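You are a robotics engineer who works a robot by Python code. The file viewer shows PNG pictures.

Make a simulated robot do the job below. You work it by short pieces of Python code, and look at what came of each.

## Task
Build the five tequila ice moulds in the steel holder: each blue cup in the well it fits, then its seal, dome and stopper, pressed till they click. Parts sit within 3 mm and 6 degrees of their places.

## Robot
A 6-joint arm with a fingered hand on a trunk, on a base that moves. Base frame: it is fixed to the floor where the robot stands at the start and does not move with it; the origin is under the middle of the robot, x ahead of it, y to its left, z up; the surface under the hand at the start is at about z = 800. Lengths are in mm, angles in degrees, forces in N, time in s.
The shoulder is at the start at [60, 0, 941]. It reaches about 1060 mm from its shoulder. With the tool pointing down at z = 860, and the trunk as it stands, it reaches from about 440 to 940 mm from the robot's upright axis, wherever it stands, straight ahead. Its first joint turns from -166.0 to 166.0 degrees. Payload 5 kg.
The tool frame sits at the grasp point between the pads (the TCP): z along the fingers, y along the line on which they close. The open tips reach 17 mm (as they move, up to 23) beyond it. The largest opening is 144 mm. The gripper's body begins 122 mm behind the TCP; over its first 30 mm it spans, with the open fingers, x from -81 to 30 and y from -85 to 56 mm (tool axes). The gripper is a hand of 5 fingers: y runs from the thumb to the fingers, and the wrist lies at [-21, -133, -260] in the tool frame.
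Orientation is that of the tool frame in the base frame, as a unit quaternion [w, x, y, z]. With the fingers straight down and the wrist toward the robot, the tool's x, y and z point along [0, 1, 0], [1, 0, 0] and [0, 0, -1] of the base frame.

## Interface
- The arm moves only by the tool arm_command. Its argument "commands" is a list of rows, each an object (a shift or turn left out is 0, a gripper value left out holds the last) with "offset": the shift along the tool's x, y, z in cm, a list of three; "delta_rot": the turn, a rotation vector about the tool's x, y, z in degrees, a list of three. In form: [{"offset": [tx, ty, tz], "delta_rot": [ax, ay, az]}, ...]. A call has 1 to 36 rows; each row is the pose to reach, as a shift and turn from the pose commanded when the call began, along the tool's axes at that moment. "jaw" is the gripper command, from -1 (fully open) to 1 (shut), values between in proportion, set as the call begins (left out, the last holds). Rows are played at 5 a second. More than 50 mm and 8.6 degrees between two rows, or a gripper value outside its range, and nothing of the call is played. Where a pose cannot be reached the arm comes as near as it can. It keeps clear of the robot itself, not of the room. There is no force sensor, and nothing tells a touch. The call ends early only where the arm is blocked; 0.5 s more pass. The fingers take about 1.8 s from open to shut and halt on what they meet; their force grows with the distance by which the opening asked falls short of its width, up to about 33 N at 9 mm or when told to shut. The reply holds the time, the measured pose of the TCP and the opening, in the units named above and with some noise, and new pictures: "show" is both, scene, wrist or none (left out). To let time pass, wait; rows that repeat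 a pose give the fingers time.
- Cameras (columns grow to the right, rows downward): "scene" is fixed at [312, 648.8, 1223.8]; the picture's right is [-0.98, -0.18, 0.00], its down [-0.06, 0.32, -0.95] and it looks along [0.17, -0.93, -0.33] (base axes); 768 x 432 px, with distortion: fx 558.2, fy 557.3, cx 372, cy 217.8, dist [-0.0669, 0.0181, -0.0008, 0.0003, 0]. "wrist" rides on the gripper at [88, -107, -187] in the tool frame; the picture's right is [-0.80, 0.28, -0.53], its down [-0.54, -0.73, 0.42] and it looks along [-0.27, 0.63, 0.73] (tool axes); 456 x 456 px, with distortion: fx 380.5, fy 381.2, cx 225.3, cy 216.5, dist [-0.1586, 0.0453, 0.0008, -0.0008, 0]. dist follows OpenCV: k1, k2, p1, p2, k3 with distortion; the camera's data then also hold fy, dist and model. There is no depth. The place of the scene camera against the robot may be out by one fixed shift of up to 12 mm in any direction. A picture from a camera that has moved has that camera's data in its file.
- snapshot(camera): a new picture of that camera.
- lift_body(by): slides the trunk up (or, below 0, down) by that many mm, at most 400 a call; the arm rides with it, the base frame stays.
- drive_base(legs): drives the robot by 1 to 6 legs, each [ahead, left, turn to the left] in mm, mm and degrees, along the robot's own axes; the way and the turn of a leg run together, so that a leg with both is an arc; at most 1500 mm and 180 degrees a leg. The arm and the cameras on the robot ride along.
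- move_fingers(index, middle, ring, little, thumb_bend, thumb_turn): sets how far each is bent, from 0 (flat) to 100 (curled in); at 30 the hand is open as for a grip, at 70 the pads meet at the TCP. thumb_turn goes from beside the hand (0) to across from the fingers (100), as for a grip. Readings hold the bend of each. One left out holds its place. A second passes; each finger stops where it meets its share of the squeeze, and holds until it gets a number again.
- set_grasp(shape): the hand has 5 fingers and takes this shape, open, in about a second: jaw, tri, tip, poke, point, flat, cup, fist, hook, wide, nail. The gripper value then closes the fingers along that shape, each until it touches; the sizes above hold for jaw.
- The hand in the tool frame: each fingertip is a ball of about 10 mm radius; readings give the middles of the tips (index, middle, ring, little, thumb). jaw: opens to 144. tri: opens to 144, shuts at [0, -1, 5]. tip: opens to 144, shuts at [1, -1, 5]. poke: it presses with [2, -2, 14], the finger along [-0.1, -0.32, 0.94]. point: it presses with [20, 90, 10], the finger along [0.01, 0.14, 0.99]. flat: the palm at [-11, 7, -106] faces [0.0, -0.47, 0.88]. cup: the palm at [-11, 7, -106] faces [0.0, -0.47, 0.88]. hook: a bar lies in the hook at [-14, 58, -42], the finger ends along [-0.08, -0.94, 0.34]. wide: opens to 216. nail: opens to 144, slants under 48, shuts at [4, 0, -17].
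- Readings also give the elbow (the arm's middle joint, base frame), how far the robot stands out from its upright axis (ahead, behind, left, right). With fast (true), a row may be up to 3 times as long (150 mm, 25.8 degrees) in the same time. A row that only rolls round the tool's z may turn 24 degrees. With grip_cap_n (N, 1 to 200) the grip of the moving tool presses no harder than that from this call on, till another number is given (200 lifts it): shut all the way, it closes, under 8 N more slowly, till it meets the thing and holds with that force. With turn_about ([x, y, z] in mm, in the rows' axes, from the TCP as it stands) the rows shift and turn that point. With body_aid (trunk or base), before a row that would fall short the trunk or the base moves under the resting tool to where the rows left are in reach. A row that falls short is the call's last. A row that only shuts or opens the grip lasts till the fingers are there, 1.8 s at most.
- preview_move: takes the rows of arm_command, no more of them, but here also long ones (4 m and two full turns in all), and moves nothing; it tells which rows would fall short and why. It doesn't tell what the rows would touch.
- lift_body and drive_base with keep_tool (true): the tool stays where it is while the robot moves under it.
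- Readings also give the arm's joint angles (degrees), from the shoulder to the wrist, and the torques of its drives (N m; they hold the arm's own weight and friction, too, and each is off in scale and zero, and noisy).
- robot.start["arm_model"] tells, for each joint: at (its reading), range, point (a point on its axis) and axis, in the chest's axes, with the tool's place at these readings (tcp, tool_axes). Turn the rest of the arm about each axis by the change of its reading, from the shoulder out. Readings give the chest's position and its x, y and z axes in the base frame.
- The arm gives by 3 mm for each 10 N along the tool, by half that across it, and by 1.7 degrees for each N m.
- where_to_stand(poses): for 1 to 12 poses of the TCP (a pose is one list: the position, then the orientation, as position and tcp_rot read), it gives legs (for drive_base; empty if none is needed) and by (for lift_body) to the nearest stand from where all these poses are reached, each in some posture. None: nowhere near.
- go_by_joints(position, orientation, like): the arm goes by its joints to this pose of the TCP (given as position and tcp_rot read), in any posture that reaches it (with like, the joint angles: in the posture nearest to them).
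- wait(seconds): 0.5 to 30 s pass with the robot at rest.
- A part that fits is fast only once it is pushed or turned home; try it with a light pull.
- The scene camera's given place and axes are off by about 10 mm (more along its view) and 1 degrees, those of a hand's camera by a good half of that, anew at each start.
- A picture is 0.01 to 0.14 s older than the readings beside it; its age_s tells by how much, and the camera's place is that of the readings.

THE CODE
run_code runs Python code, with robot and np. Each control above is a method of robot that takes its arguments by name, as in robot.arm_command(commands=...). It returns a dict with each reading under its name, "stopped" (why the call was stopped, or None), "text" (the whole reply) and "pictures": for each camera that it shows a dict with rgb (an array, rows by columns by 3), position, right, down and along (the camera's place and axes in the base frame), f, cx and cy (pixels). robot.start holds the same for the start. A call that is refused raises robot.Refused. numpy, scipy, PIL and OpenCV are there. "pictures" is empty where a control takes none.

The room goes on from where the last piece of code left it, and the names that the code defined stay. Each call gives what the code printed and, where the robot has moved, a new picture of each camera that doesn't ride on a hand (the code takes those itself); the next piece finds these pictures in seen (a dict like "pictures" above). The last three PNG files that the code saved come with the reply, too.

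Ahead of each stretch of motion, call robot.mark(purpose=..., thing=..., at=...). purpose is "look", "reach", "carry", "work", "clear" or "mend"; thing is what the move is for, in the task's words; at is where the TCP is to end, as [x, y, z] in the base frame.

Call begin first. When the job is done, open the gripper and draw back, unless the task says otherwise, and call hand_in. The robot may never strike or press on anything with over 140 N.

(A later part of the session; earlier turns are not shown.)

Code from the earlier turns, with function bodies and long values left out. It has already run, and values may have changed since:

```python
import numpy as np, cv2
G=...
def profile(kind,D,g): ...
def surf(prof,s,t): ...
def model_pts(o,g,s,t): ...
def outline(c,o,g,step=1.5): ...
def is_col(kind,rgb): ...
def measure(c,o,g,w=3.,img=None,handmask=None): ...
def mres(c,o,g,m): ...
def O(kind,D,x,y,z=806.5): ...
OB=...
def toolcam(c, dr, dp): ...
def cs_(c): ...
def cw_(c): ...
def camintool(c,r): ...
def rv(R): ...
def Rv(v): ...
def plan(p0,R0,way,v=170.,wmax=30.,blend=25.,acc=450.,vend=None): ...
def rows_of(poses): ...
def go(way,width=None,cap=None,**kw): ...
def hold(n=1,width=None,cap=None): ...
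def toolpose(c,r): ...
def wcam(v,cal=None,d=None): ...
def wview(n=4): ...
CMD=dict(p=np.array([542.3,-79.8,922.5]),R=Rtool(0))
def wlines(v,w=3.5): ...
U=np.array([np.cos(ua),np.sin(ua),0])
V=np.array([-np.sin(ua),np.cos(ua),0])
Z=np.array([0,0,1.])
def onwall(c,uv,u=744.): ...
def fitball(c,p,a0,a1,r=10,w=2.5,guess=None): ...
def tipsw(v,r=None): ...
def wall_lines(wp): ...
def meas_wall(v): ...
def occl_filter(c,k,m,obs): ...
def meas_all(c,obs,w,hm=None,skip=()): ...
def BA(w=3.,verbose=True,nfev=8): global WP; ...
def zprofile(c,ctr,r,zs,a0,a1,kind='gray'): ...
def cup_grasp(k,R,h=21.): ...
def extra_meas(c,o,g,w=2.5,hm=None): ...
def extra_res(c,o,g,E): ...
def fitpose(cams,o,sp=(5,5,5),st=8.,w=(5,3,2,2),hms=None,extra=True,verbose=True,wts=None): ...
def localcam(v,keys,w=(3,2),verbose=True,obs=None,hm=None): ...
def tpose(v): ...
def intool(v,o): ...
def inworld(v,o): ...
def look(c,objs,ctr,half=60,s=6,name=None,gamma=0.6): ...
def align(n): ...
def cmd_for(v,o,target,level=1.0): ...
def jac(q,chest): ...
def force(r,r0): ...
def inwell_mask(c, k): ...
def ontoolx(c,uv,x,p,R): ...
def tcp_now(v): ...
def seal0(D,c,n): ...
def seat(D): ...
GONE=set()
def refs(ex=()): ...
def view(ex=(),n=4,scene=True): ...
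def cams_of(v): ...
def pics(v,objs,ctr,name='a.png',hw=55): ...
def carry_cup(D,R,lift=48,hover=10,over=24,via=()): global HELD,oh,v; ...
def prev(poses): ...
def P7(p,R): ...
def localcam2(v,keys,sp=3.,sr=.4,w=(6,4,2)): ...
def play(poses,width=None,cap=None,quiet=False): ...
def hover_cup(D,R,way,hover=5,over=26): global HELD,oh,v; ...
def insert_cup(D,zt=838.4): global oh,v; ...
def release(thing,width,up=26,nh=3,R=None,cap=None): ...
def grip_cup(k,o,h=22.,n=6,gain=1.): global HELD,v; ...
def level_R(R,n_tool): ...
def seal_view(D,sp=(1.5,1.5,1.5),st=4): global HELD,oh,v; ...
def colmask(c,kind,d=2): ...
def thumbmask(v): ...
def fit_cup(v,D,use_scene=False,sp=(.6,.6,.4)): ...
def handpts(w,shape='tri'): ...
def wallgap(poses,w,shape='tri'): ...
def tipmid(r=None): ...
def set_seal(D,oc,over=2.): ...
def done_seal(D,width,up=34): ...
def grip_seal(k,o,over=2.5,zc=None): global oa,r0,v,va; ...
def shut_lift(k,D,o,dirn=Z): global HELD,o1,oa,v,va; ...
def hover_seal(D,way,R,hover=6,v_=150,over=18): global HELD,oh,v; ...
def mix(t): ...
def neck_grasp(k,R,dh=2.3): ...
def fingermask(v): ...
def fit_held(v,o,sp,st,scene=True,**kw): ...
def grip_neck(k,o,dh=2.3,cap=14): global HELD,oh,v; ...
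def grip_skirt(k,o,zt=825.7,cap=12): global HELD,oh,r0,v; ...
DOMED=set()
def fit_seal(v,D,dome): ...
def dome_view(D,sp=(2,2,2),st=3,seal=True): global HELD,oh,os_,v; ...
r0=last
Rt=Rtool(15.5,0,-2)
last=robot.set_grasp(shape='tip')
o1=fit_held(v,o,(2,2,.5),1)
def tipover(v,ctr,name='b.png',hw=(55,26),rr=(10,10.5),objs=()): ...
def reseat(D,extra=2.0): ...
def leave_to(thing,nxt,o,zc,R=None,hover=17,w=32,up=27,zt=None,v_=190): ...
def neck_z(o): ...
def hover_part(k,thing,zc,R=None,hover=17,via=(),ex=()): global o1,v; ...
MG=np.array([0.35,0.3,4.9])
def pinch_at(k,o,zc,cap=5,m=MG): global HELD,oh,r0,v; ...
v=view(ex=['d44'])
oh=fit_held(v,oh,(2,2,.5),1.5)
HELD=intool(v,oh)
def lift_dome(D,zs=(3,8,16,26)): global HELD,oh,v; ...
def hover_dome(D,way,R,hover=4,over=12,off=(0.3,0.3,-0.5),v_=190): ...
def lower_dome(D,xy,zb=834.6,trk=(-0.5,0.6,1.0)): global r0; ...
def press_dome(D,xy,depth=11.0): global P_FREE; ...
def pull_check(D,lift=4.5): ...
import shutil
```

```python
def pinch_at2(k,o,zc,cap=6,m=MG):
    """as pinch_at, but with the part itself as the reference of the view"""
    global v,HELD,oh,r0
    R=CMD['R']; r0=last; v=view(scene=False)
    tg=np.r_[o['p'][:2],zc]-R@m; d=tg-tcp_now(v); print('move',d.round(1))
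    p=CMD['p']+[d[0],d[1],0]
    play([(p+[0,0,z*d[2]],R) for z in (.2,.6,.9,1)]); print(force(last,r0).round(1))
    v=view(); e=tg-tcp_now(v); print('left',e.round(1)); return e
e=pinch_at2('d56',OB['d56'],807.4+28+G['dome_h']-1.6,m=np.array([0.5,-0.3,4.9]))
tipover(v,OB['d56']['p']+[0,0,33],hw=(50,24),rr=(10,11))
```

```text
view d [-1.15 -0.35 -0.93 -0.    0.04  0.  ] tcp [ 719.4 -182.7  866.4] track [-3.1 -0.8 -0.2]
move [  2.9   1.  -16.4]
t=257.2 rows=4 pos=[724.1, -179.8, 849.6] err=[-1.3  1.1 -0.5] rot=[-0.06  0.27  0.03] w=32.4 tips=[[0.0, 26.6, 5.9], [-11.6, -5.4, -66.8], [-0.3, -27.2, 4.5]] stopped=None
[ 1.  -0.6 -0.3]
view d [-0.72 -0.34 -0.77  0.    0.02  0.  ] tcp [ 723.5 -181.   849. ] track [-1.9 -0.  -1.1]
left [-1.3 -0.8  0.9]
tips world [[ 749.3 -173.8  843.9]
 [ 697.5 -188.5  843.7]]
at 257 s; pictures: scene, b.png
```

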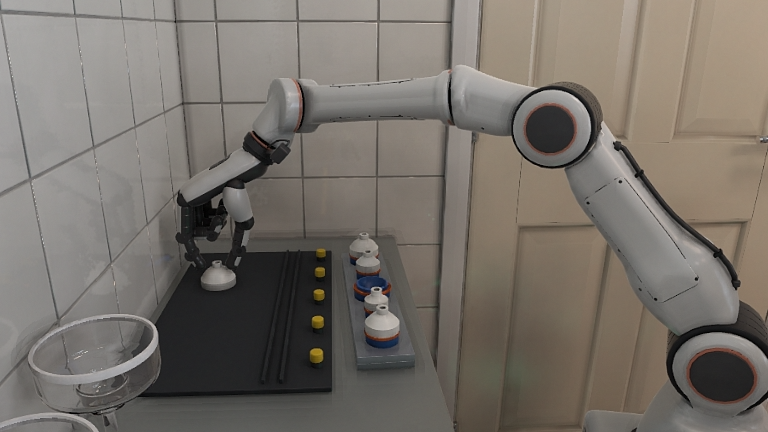

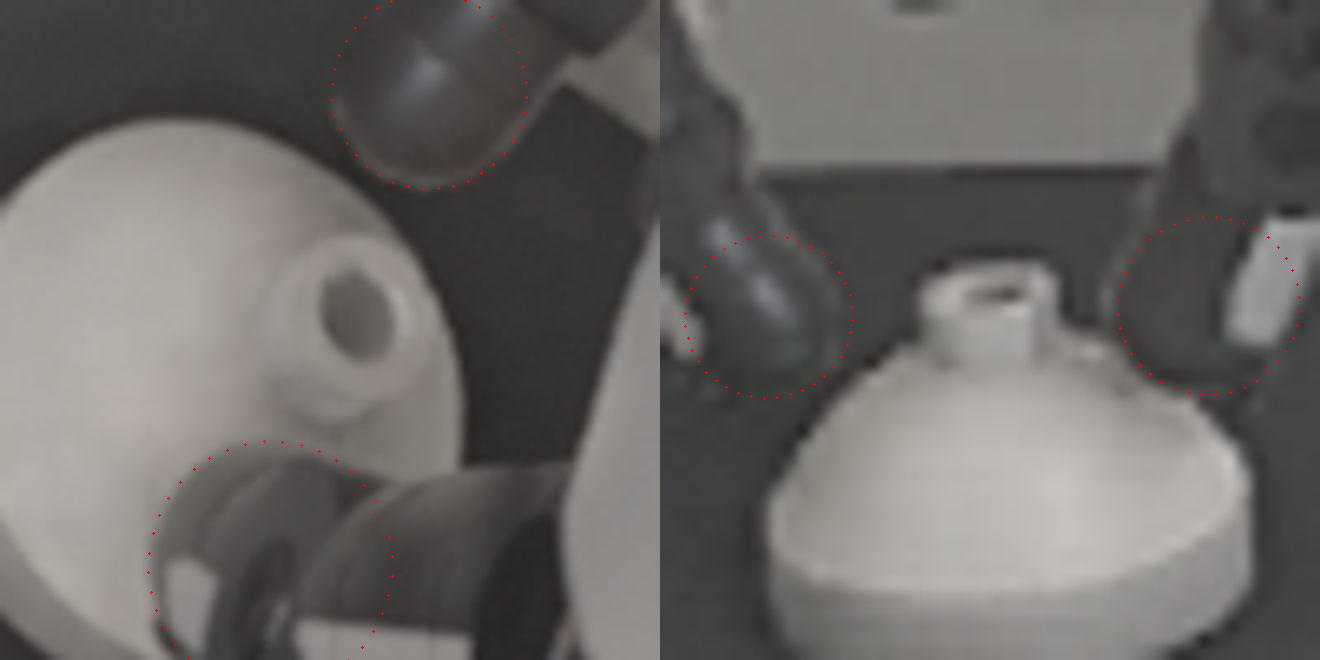

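```python
R=CMD['R']
play([(CMD['p']+[-1.6,-0.8,0.1],R)]*2,width=0,cap=6); print(force(last,r0).round(1))
v=view(ex=['d56']); oh=fit_held(v,dict(OB['d56'],p=OB['d56']['p']+[.8,.3,.3]),(2,2,.5),1.5); HELD=intool(v,oh); print(HELD['p'],HELD['n']); GONE.add('d56')
print('dh',4.9-(HELD['p'][2]-28-G['dome_h']))
tipover(v,oh['p']+[0,0,33],hw=(50,24),rr=(10,11))
```

```text
t=258.0 rows=2 pos=[721.7, -180.5, 849.9] err=[-2.1  1.2 -0.3] rot=[-0.06  0.27 -0.13] w=13.3 tips=[[1.3, 16.6, 6.0], [-11.6, -5.4, -66.8], [-0.6, -20.5, 4.1]] stopped=None
[-0.6  0.4  1.1]
view d [0. 0. 0. 0. 0. 0.] tcp [ 721.6 -181.2  849.9] track [-2.2  0.5 -0.3]
dome 56 p [ 722.15 -181.07  807.68] tilt [-0.4  0.7] sd [0.17 0.08 0.27 0.28 0.29] n [98, 56] med px 0.12
[-0.091 -0.698 42.213] [ 0.016  0.027 -1.   ]
dh 1.9328070347553385
tips world [[ 737.4 -175.5  844.4]
 [ 702.1 -187.2  845.2]]
at 258 s; pictures: scene, b.png
```

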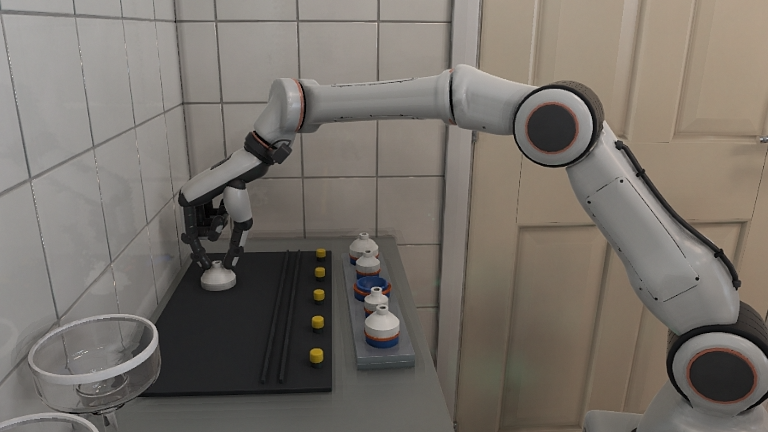

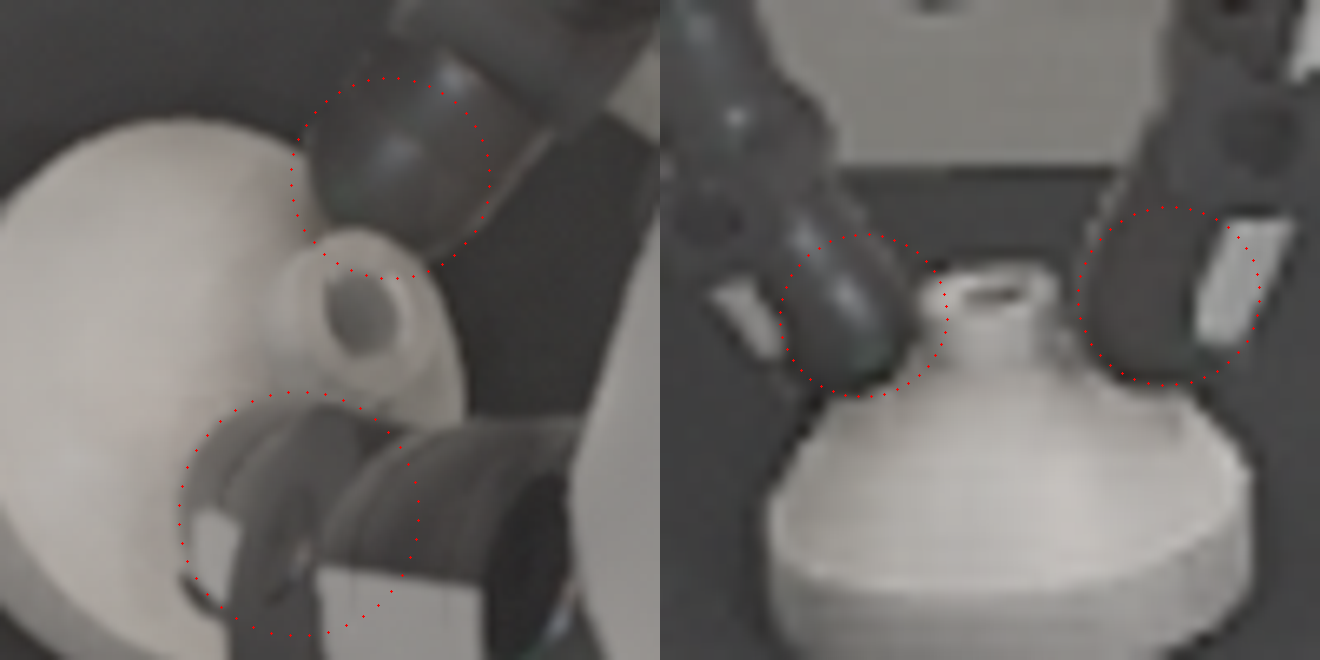

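```python
hold(1,width=0,cap=7); print(force(last,r0).round(1))
v=view(ex=['d56']); oh=fit_held(v,oh,(2,2,.5),1.5); HELD=intool(v,oh); print(HELD['p'],HELD['n'])
print('dh',4.9-(HELD['p'][2]-28-G['dome_h']))
tipover(v,oh['p']+[0,0,33],hw=(50,24),rr=(10,11))
```

```text
t=258.7 rows=1 pos=[721.5, -180.5, 849.6] err=[-2.3  1.2 -0.6] rot=[-0.06  0.27 -0.13] w=15.4 tips=[[0.9, 16.0, 5.3], [-11.9, -4.4, -74.3], [0.1, -18.6, 3.9]] stopped=None
[-2.1  0.   0.7]
view d [0. 0. 0. 0. 0. 0.] tcp [ 721.4 -181.2  849.6] track [-2.4  0.6 -0.6]
dome 56 p [ 720.88 -180.66  807.61] tilt [-0.6  1. ] sd [0.17 0.08 0.27 0.28 0.31] n [100, 56] med px 0.14
[ 0.575 -1.636 41.968] [ 0.021  0.025 -0.999]
dh 2.1784500285014197
tips world [[ 736.8 -176.   844.8]
 [ 703.6 -186.   845.2]]
at 259 s; pictures: scene, b.png
```

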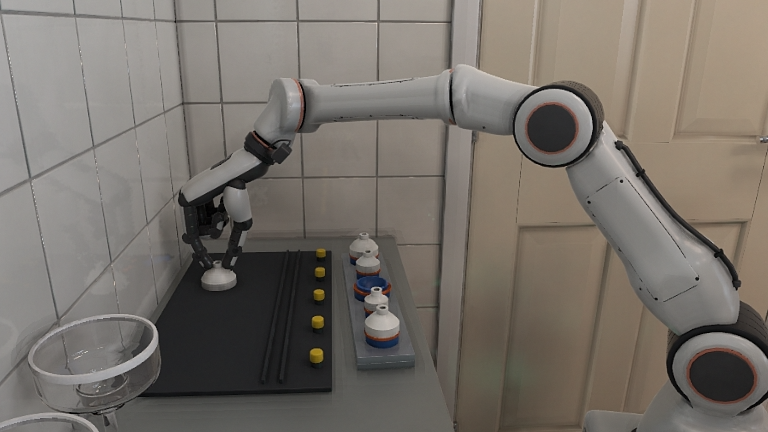

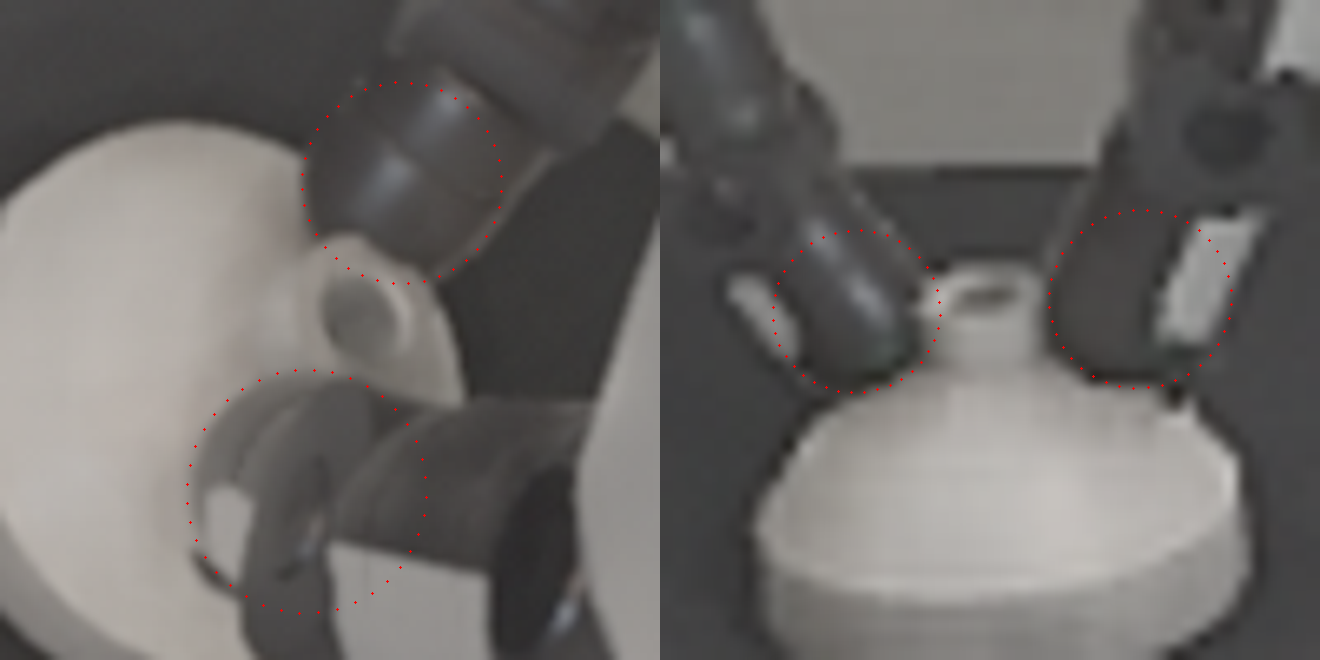

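```python
lift_dome(56,(1.5,6,13))
```

```text
t=259.7 rows=3 pos=[723.1, -181.6, 863.7] err=[-0.7  0.1  0.5] rot=[-0.06  0.27  0.03] w=14.2 tips=[[2.2, 14.0, 4.3], [-12.9, -3.1, -81.5], [-0.5, -17.9, 3.7]] stopped=None
view d [0. 0. 0. 0. 0. 0.] tcp [ 723.5 -181.9  863.8] track [-0.3 -0.1  0.5]
dome 56 p [ 723.37 -181.39  820.89] tilt [-0.4  0.9] sd [0.2  0.09 0.37 0.33 0.36] n [99, 60] med px 0.15
[ 0.483 -1.27  42.859] [ 0.018  0.027 -0.999] dh 1.3
at 260 s; pictures: scene, a.png
```

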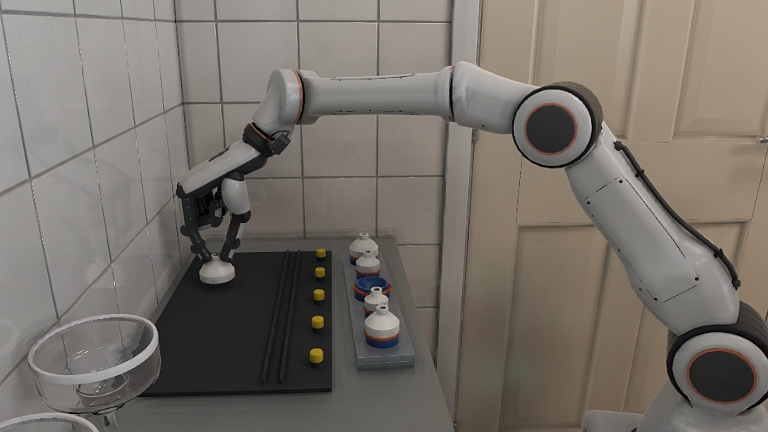

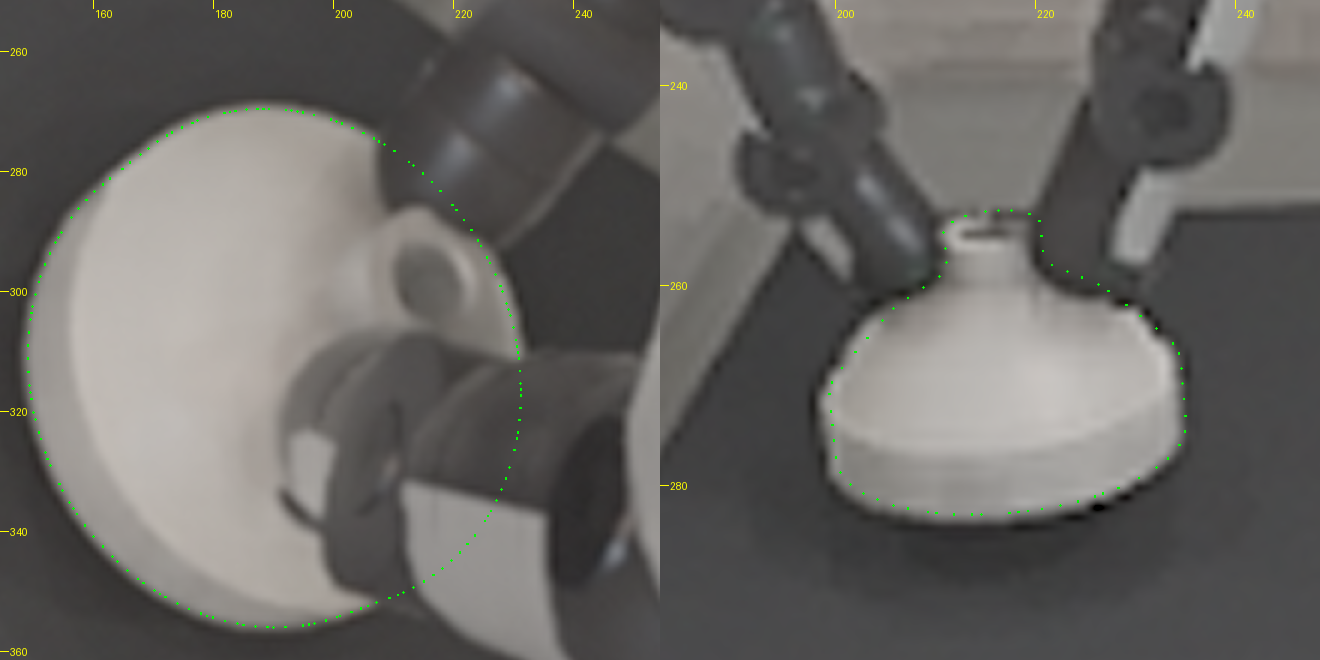

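```python
p=CMD['p'].copy(); R=CMD['R']
HELD['n']=HELD['n']*0.5+0.5*np.array([0.008,0.038,-1]); HELD['n']/=np.linalg.norm(HELD['n'])
hover_dome(56,[(p+[-30,0,34],R)],R,v_=220,off=(0.2,-0.3,-1.2))
```

```text
t=262.2 rows=10 pos=[450.4, -167.9, 887.2] err=[-3.2  0.5  2.4] rot=[-0.   -0.02 -0.37] w=14.1 tips=[[2.2, 14.0, 4.3], [-12.9, -3.1, -81.5], [-0.5, -17.9, 3.7]] stopped=None
view d [ 0.28 -0.11 -0.13  0.   -0.   -0.03] tcp [ 451.1 -167.9  886.6] track [-2.5  0.5  1.8]
dome 56 p [ 450.81 -167.12  844.  ] tilt [-0.2  0.3] sd [0.18 0.09 0.31 0.3  0.34] n [99, 62] med px 0.14
in tool [ 0.338 -1.522 42.551] [ 0.018  0.031 -0.999] to cup [  2.45   0.04 -34.5 ]
seal 56 p [ 451.97 -168.24  830.13] tilt [-0.1  0. ] sd [0.14 0.15 0.18 0.29 0.29] n [30, 69] med px 0.14
at 262 s; pictures: scene, a.png
```

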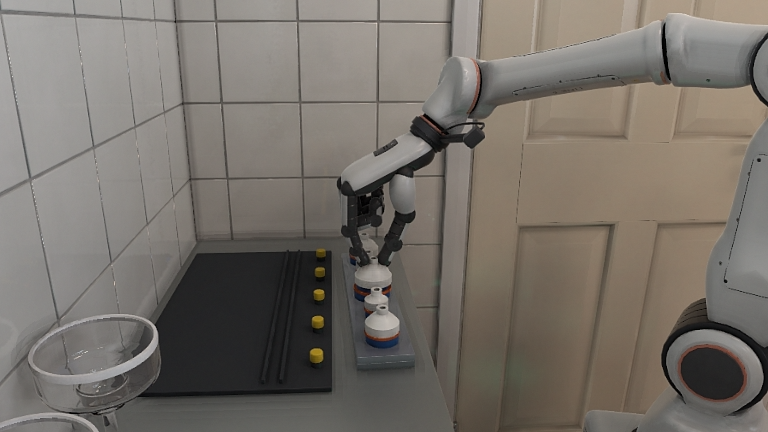

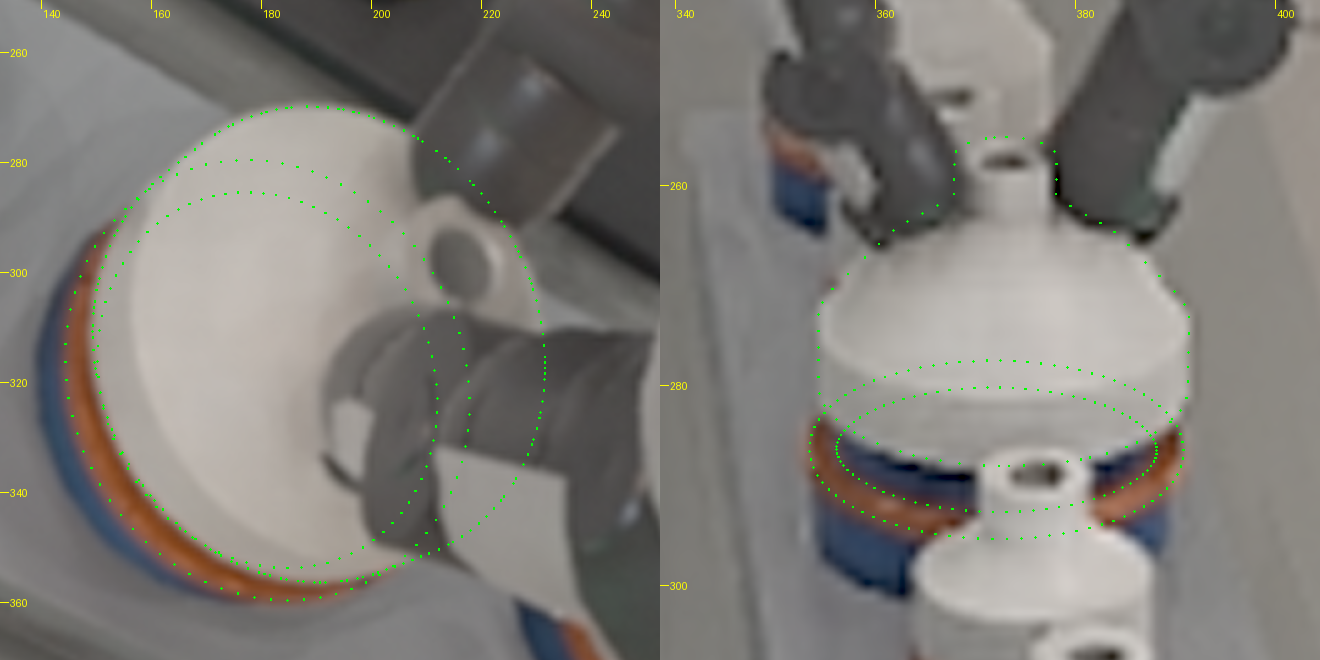

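```python
lower_dome(56,(452.3,-167.8),trk=(-1.9,0.2,1.4))
```

```text
move [ 1.1 -0.5 -9. ]
t=263.2 rows=4 pos=[452.9, -169.0, 877.5] err=[-1.8 -0.1  1.7] rot=[-0.09  0.05 -0.37] w=14.1 tips=[[2.2, 14.0, 4.3], [-12.9, -3.1, -81.5], [-0.5, -17.9, 3.7]] stopped=None
force [ 4.   1.1 -0.1]
view d [ 0.2   0.51  0.59  0.05 -0.02  0.02] tcp [ 453.1 -168.4  878.1] track [-1.6  0.5  2.3]
dome 56 p [ 452.72 -167.92  835.69] tilt [-0.1  0.9] sd [0.18 0.09 0.31 0.29 0.33] n [97, 63] med px 0.16
in tool [-0.016 -1.565 42.355] [ 0.028  0.034 -0.999] to cup [  0.54   0.84 -26.19]
at 263 s; pictures: scene, a.png
```

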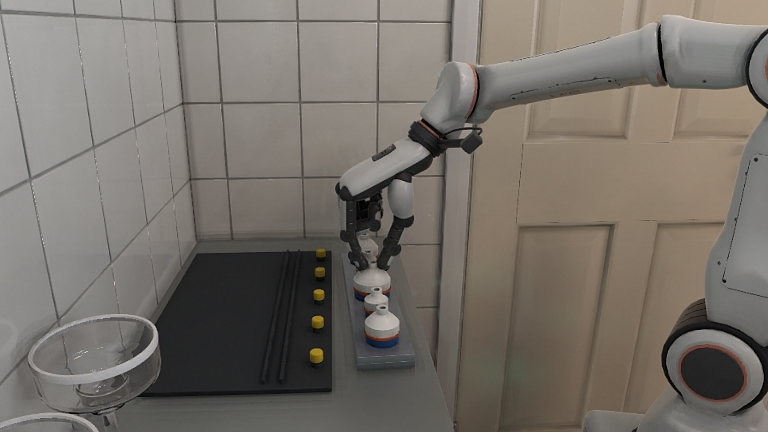

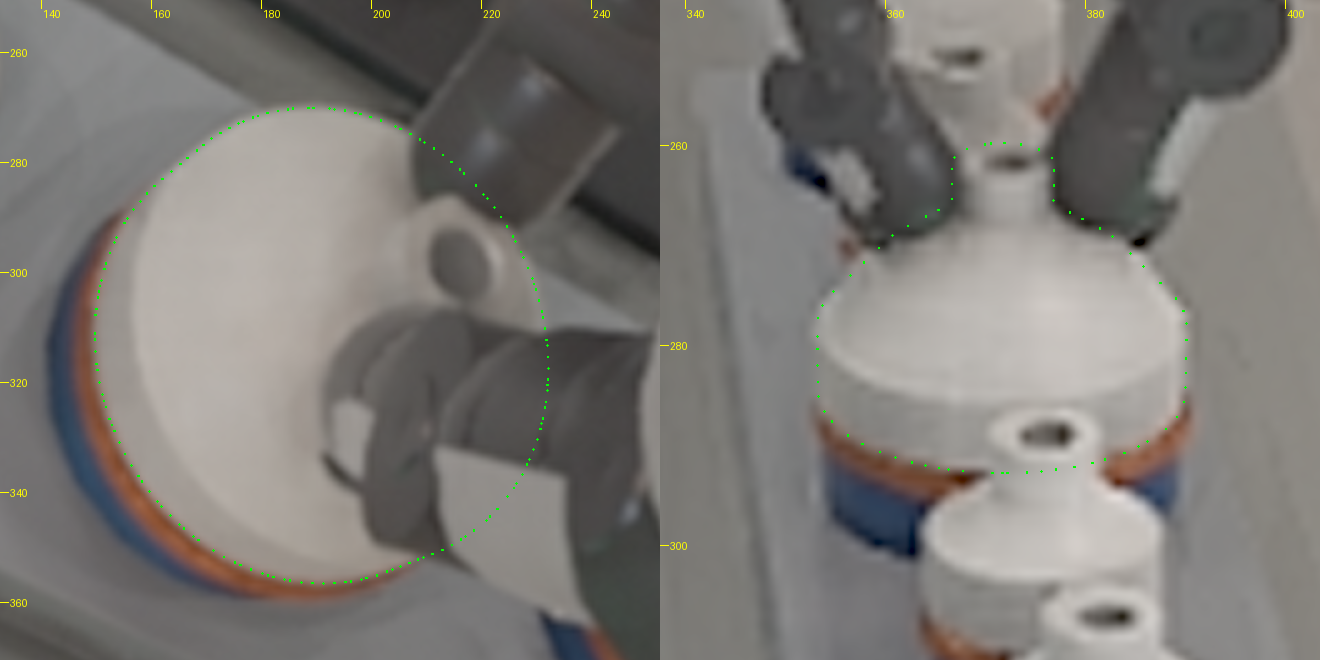

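```python
press_dome(56,(452.6,-167.7),depth=12.0)
shutil.copy('a.png','b.png')
pull_check(56,lift=4.0)
```

```text
t=264.4 rows=4 pos=[453.6, -167.9, 875.1] err=[-1.   0.9 13.1] rot=[-0.09 -0.52 -0.54] w=13.0 tips=[[1.6, 14.1, 5.9], [-12.8, -3.4, -77.4], [0.0, -19.9, 4.4]] stopped=None
force [ 0.   0.5 24.9]
view d [ 0.28 -0.44  0.46  0.01 -0.02 -0.01] tcp [ 454.  -168.7  876. ] track [-0.6  0.1 14. ]
dome 56 p [ 453.05 -168.35  834.36] tilt [-0.2  0.9] sd [0.19 0.09 0.32 0.29 0.32] n [88, 60] med px 0.14
in tool [ 0.169 -2.613 41.559] [ 0.025  0.042 -0.999] to cup [  0.21   1.27 -24.86]
t=265.6 rows=4 pos=[452.6, -168.8, 882.5] err=[-2.  -0.   2.2] rot=[-0.07 -0.11 -0.38] w=12.0 tips=[[1.6, 14.1, 5.9], [-11.9, -3.2, -81.1], [0.0, -19.9, 4.4]] stopped=None
force [ 1.4  0.1 -1.7]
view d [-0.4  -0.21 -0.28 -0.01  0.02  0.02] tcp [ 452.  -169.1  882.3] track [-2.6 -0.4  2. ]
dome 56 p [ 452.28 -168.74  839.12] tilt [-2.  -0.1] sd [0.19 0.09 0.31 0.31 0.32] n [92, 61] med px 0.14
in tool [-0.21  -1.088 43.177] [ 0.019 -0.001 -1.   ] to cup [  0.98   1.67 -29.62]
at 266 s; pictures: scene, b.png, a.png
```

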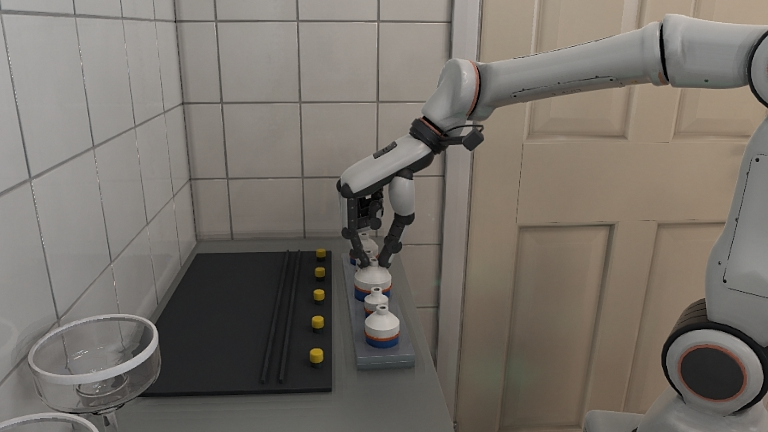

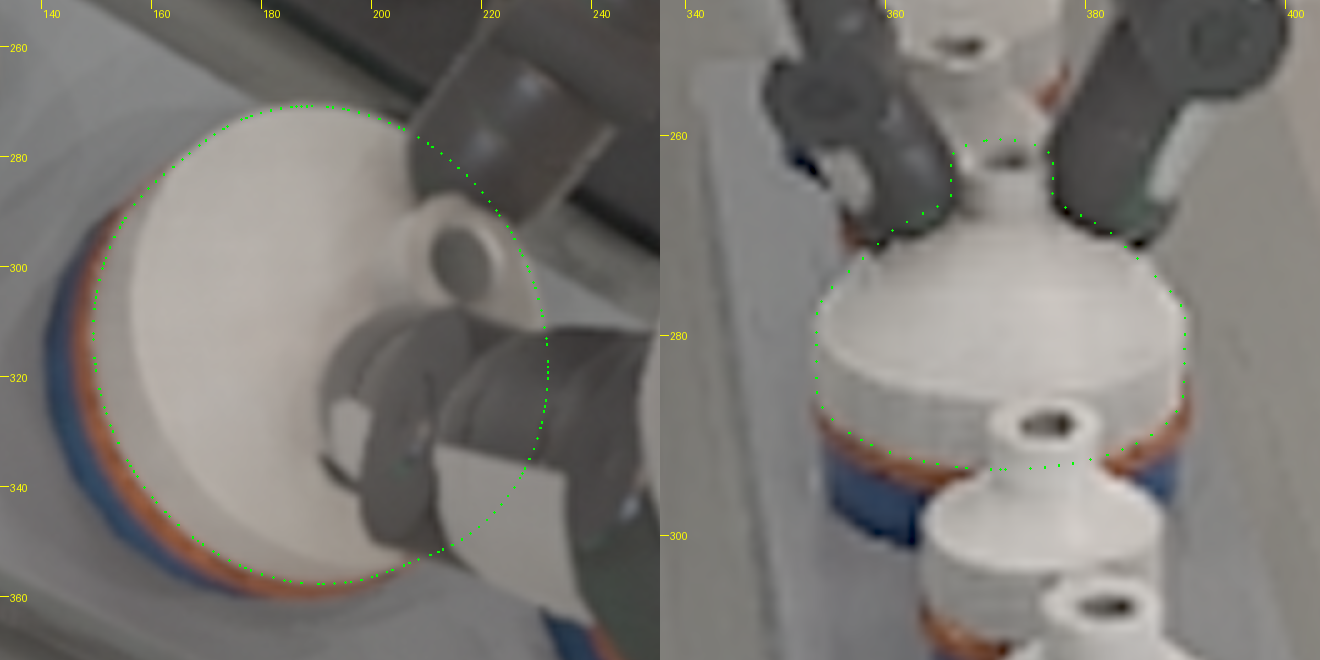

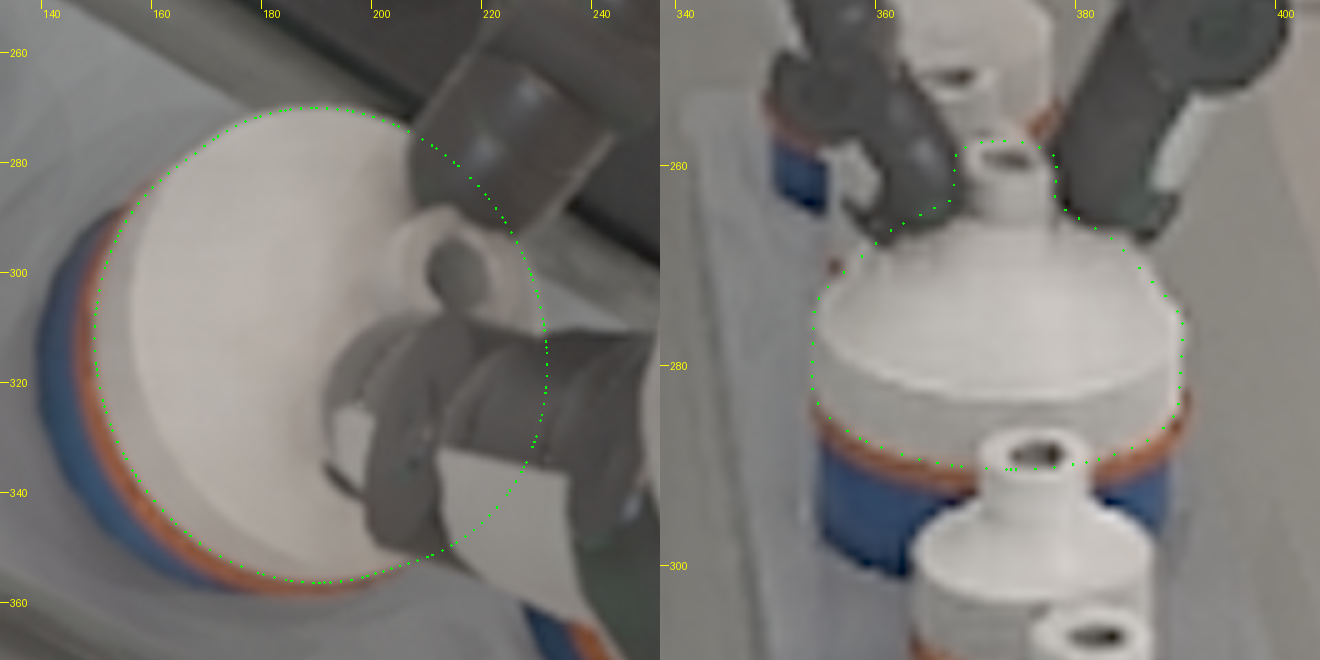

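```python
p=CMD['p'].copy(); R=CMD['R']; dz=oh['p'][2]-833.9+3
robot.mark(purpose='work',thing='mould (56 mm): seat it again after the pull',at=(tcp_now(v)-[0,0,5]).round().tolist())
play([(p+[1.2,0.9,-z*dz],R) for z in (.35,.75,1)]); print('force',force(last,r0).round(1))
dome_view(56,seal=False); OB['d56']=dict(oh); DOMED.add(56)
```

```text
t=266.5 rows=3 pos=[453.5, -166.7, 877.0] err=[-2.3  1.2  4.9] rot=[-0.14 -0.21 -0.29] w=11.7 tips=[[1.6, 14.1, 5.9], [-11.9, -3.2, -81.1], [0.6, -17.5, 4.9]] stopped=None
force [4.7 0.8 4.5]
view d [ 0.02 -0.61  0.24  0.03  0.   -0.04] tcp [ 453.5 -167.7  877.1] track [-2.3  0.2  5.1]
dome 56 p [ 453.03 -167.85  834.64] tilt [-0.4  0.7] sd [0.2  0.1  0.33 0.31 0.33] n [84, 54] med px 0.14
in tool [-0.459 -2.008 42.443] [ 0.024  0.032 -0.999] to cup [  0.23   0.78 -25.14]
at 267 s; pictures: scene, a.png
```

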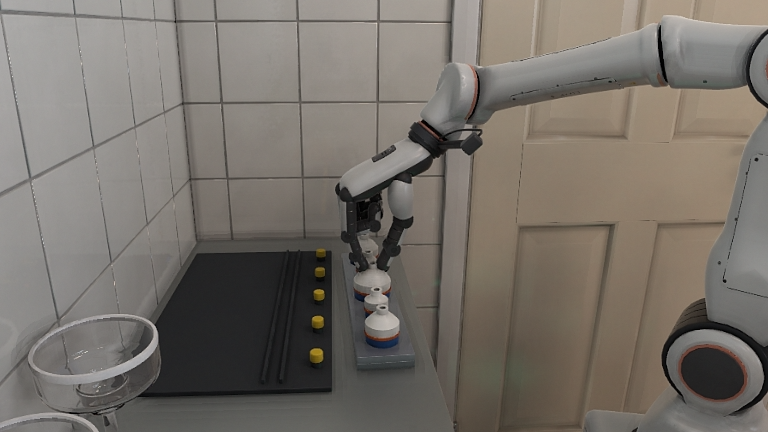

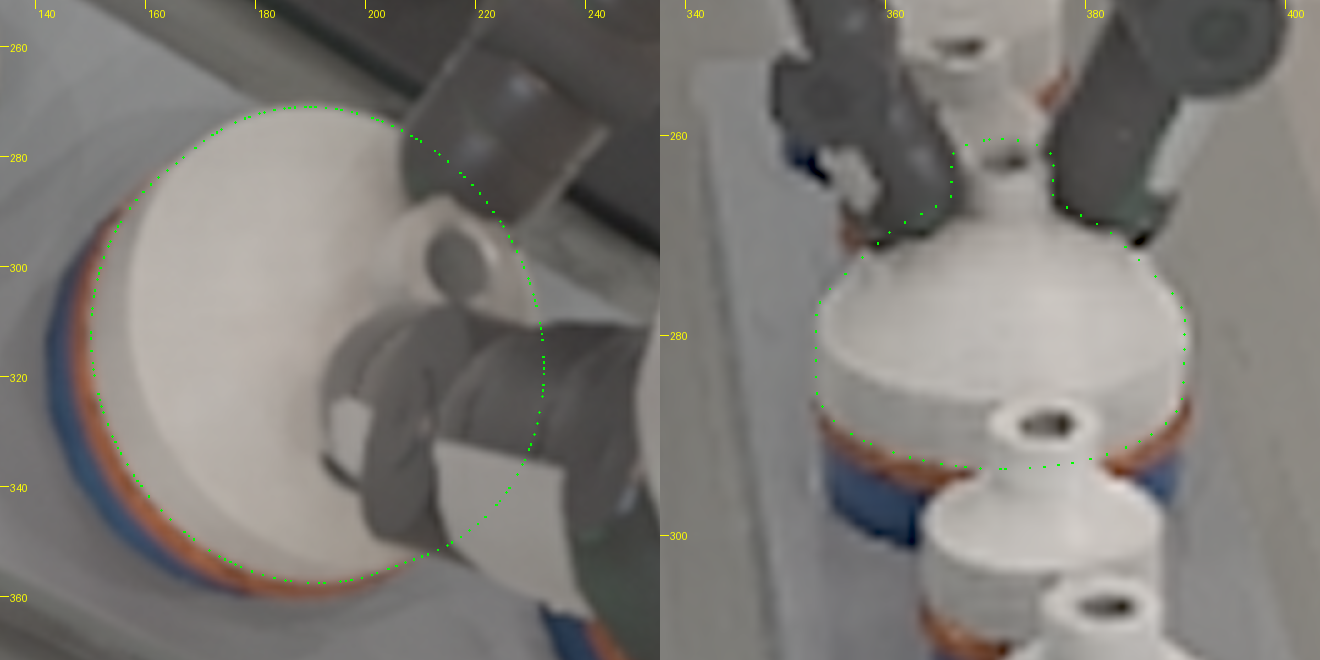

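```python
STOPPED=set()
def mould_gap(poses,w,skip=(),extra=()):
    h=w/2
    H=np.array([(0,-h-11,4,11),(0,-h-13,16,4),(0,-h-20,6,6),(0,-h-25,-17,12),(2,-h-35,-45,13),(5,-60,-70,16),(0,h+10,5.5,10),(0,h+13,16,4),(0,h+24,-12,9),(10,h+30,-47,11),(-12,30,-40,11),(-36,25,-50,11)]+list(extra),float)
    best=(1e9,)
    for i,(p,R) in enumerate(poses):
        P=H[:,:3]@R.T+p
        for D in (32,38,44,50,56):
            if D in skip: continue
            pr=np.array(profile('dome',D,G))+[0,834]; pr=np.vstack([[D/2+2,818],pr,[8.2,pr[-1,1]+(11.5 if D in STOPPED else 0)],[0,pr[-1,1]+(11.5 if D in STOPPED else 0)]])
            S=np.concatenate([np.linspace(a,b,12) for a,b in zip(pr[:-1],pr[1:])])
            q=np.c_[np.linalg.norm(P[:,:2]-OB['w%d'%D]['p'][:2],axis=1),P[:,2]]
            g=np.linalg.norm(q[:,None]-S[None],axis=2).min(1)-H[:,3]
            if g.min()<best[0]: best=(round(float(g.min()),1),i,D,int(g.argmin()))
    return best
def dense(ps,p0,R0,n=4):
    out=[]; a=p0
    for b,R in ps:
        out+=[(a+(b-a)*t,R) for t in np.linspace(0,1,n+1)[1:]]; a=b
    return out
ZS=807.4+G['st_top']-3.5
def hover_stop(k,hover=15,w=28,R=None):
    global v,o1
    R=Rt if R is None else R; o=OB[k]; p=CMD['p'].copy()
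    ph=np.r_[o['p'][:2],ZS+hover]-R@MG+[1.4,-0.3,-0.7]
    robot.mark(purpose='reach',thing='stopper',at=(ph-[0,0,hover]).round().tolist())
    top=np.r_[ph[:2],p[2]-4]-10*U
    way=[(top,R),(ph,R)]
    if abs((p-ph)@V)>40: way=[(p+42*U+0.25*((ph-p)@V)*V,R),(np.r_[ph[:2],p[2]-14]-2*U,R),(ph,R)]
    ps=plan(p,CMD['R'],way,v=170,blend=25); g=mould_gap(dense(ps,p,R),w); print('gap',g,'at grasp',mould_gap([(ph-[0,0,hover],R)],w))
    assert g[0]>3
    play(ps)
    v=view(ex=[k]); o1=fit_held(v,o,(1.5,1.5,.4),1); print(intool(v,o1)['p'])
    pics(v,[o1],o1['p']+[0,0,18],hw=60)
release('dome (56 mm)',28,up=31,nh=2)
hover_stop('p3')
```

```text
t=269.0 rows=5 pos=[453.8, -166.9, 905.0] err=[-2.   1.   1.9] rot=[-0.35  0.1  -0.38] w=30.0 tips=[[0.0, 25.0, 6.5], [-13.2, -6.0, -68.0], [0.6, -24.8, 4.1]] stopped=None
gap (7.2, 7, 56, 1) at grasp (3.8, 0, 56, 3)
t=270.6 rows=6 pos=[533.1, -142.3, 843.7] err=[-2.   3.2  1.1] rot=[ 0.19  0.23 -0.38] w=30.0 tips=[[0.0, 25.0, 6.5], [-13.2, -6.0, -68.0], [0.6, -24.8, 4.1]] stopped=None
view d [ 0.75 -0.43 -0.59  0.04  0.    0.05] tcp [ 533.6 -143.1  843.1] track [-1.4  2.4  0.5]
stop 16 p [ 534.02 -144.7   807.43] tilt [0.  0.1] sd [0.34 0.24 0.32 0.96 0.86] n [35, 24] med px 0.07
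[-1.857 -1.239 35.636]
at 271 s; pictures: scene, a.png
```

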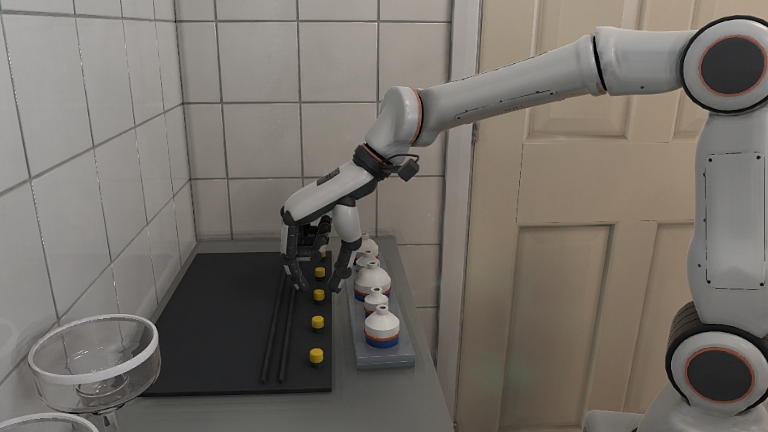

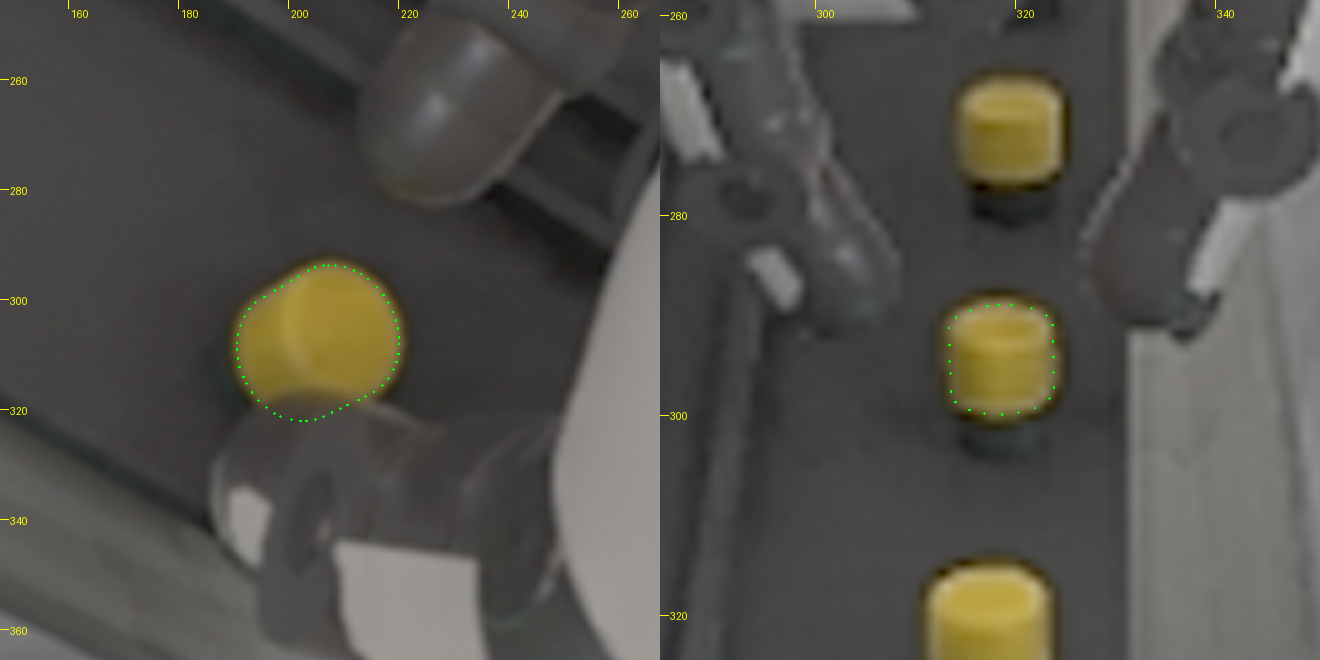

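```python
def pinch_stop(k,o,cap=5,m=np.array([0.5,-0.2,4.9])):
    global v,HELD,oh,r0
    R=CMD['R']; r0=last
    tg=np.r_[o['p'][:2],ZS]-R@m; d=tg-tcp_now(v); print('move',d.round(1))
    p=CMD['p']+[.8*d[0],.8*d[1],0]
    play([(p+[0,0,z*d[2]],R) for z in (.2,.6,.9,1)]); print(force(last,r0).round(1))
    v=view(scene=False); e=tg-tcp_now(v); print('left',e.round(1))
    if np.abs(e@np.c_[V,Z]*[1,.5]).max()>0.6: play([(CMD['p']+e*[.7,.7,.8],R)]*1,width=0,cap=cap)
    hold(1,width=0,cap=cap); print(force(last,r0).round(1))
    v=view(ex=[k]); oh=fit_held(v,o,(1.5,1.5,.4),1.5); HELD=intool(v,oh); print(HELD['p'],HELD['n']); GONE.add(k)
    pics(v,[oh],oh['p']+[0,0,14],hw=45)
pinch_stop('p3',o1)
```

```text
move [  0.5  -2.1 -14.8]
t=271.6 rows=4 pos=[535.2, -143.0, 829.3] err=[-0.3  4.2  1.5] rot=[ 0.19  0.23 -0.38] w=30.0 tips=[[0.0, 25.0, 6.5], [-13.2, -6.0, -68.0], [0.6, -24.8, 4.1]] stopped=None
[ 1.6 -0.1 -0.6]
view d [-0.06 -1.1   0.04 -0.02 -0.    0.05] tcp [ 534.5 -144.8  829.1] track [-1.   2.4  1.2]
left [-0.3 -0.4 -0.7]
t=273.1 rows=1 pos=[535.1, -143.0, 829.4] err=[-0.4  4.2  1.6] rot=[ 0.29  0.16 -0.38] w=14.7 tips=[[1.4, 14.8, 5.7], [-11.6, -4.6, -74.1], [0.8, -19.1, 3.7]] stopped=None
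[ 1.3 -0.3 -0.2]
view d [-0.3  -1.17 -0.42 -0.04 -0.01  0.05] tcp [ 534.2 -144.8  828.7] track [-1.3  2.4  0.9]
stop 16 p [ 533.59 -144.92  807.47] tilt [0.  0.7] sd [0.45 0.3  0.34 1.44 1.21] n [21, 24] med px 0.11
[-0.089 -1.351 21.175] [ 0.016  0.037 -0.999]
at 273 s; pictures: scene, a.png
```

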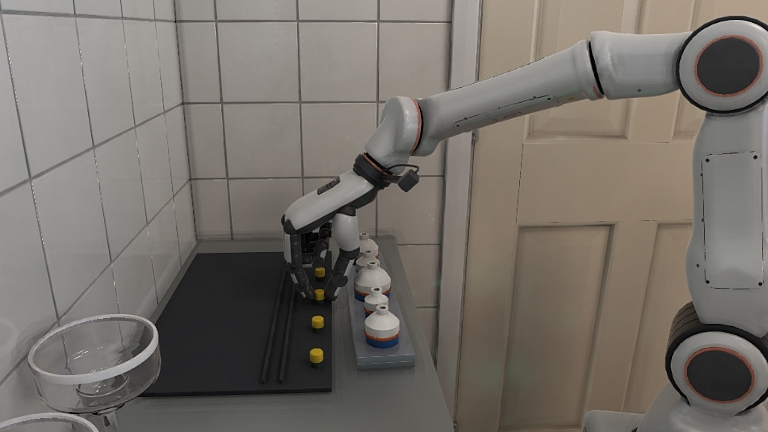

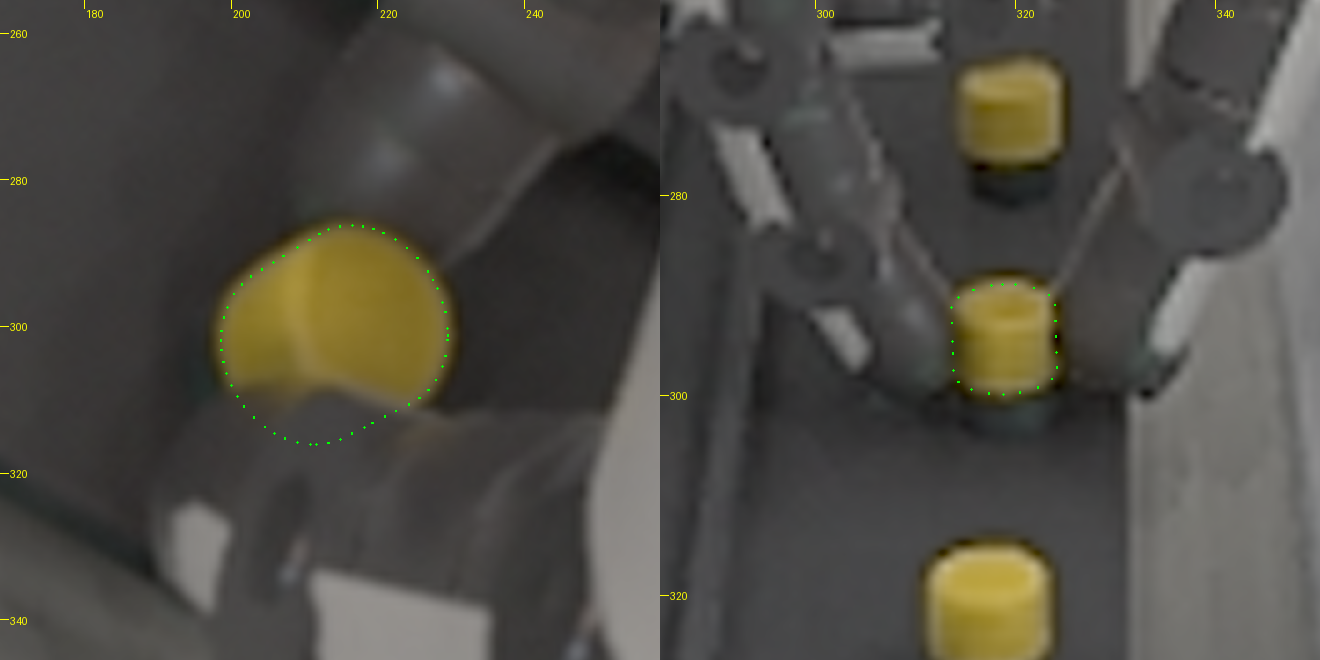

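```python
def lift_stop(D,zs=(3,10,20,32)):
    global v,oh,HELD
    p=CMD['p'].copy(); R=CMD['R']
    robot.mark(purpose='carry',thing=f'stopper to the {D} mm dome',at=(OB['d%d'%D]['p']+[0,0,D/2+24]).round().tolist())
    play([(p+[0,0,z],R) for z in zs])
    v=view(); oh=fit_held(v,inworld(v,HELD),(2,2,2),5); HELD=intool(v,oh); print(HELD['p'],HELD['n'])
    pics(v,[oh],oh['p']+[0,0,8],hw=45)
lift_stop(56)
```

```text
t=274.4 rows=4 pos=[533.4, -146.5, 858.3] err=[-2.1  0.7 -1.5] rot=[ 0.29  0.16 -0.38] w=13.2 tips=[[1.8, 14.6, 6.4], [-12.1, -4.3, -81.3], [0.8, -18.9, 4.4]] stopped=None
view d [ 1.28  0.43  0.94 -0.04 -0.03  0.06] tcp [ 534.6 -146.2  859.2] track [-0.9  1.  -0.6]
stop 16 p [ 533.8  -146.06  838.41] tilt [0. 1.] sd [0.99 0.43 0.8  3.74 1.92] n [22, 15] med px 0.11
[ 0.223 -1.427 20.76 ] [ 0.022  0.039 -0.999]
at 274 s; pictures: scene, a.png
```

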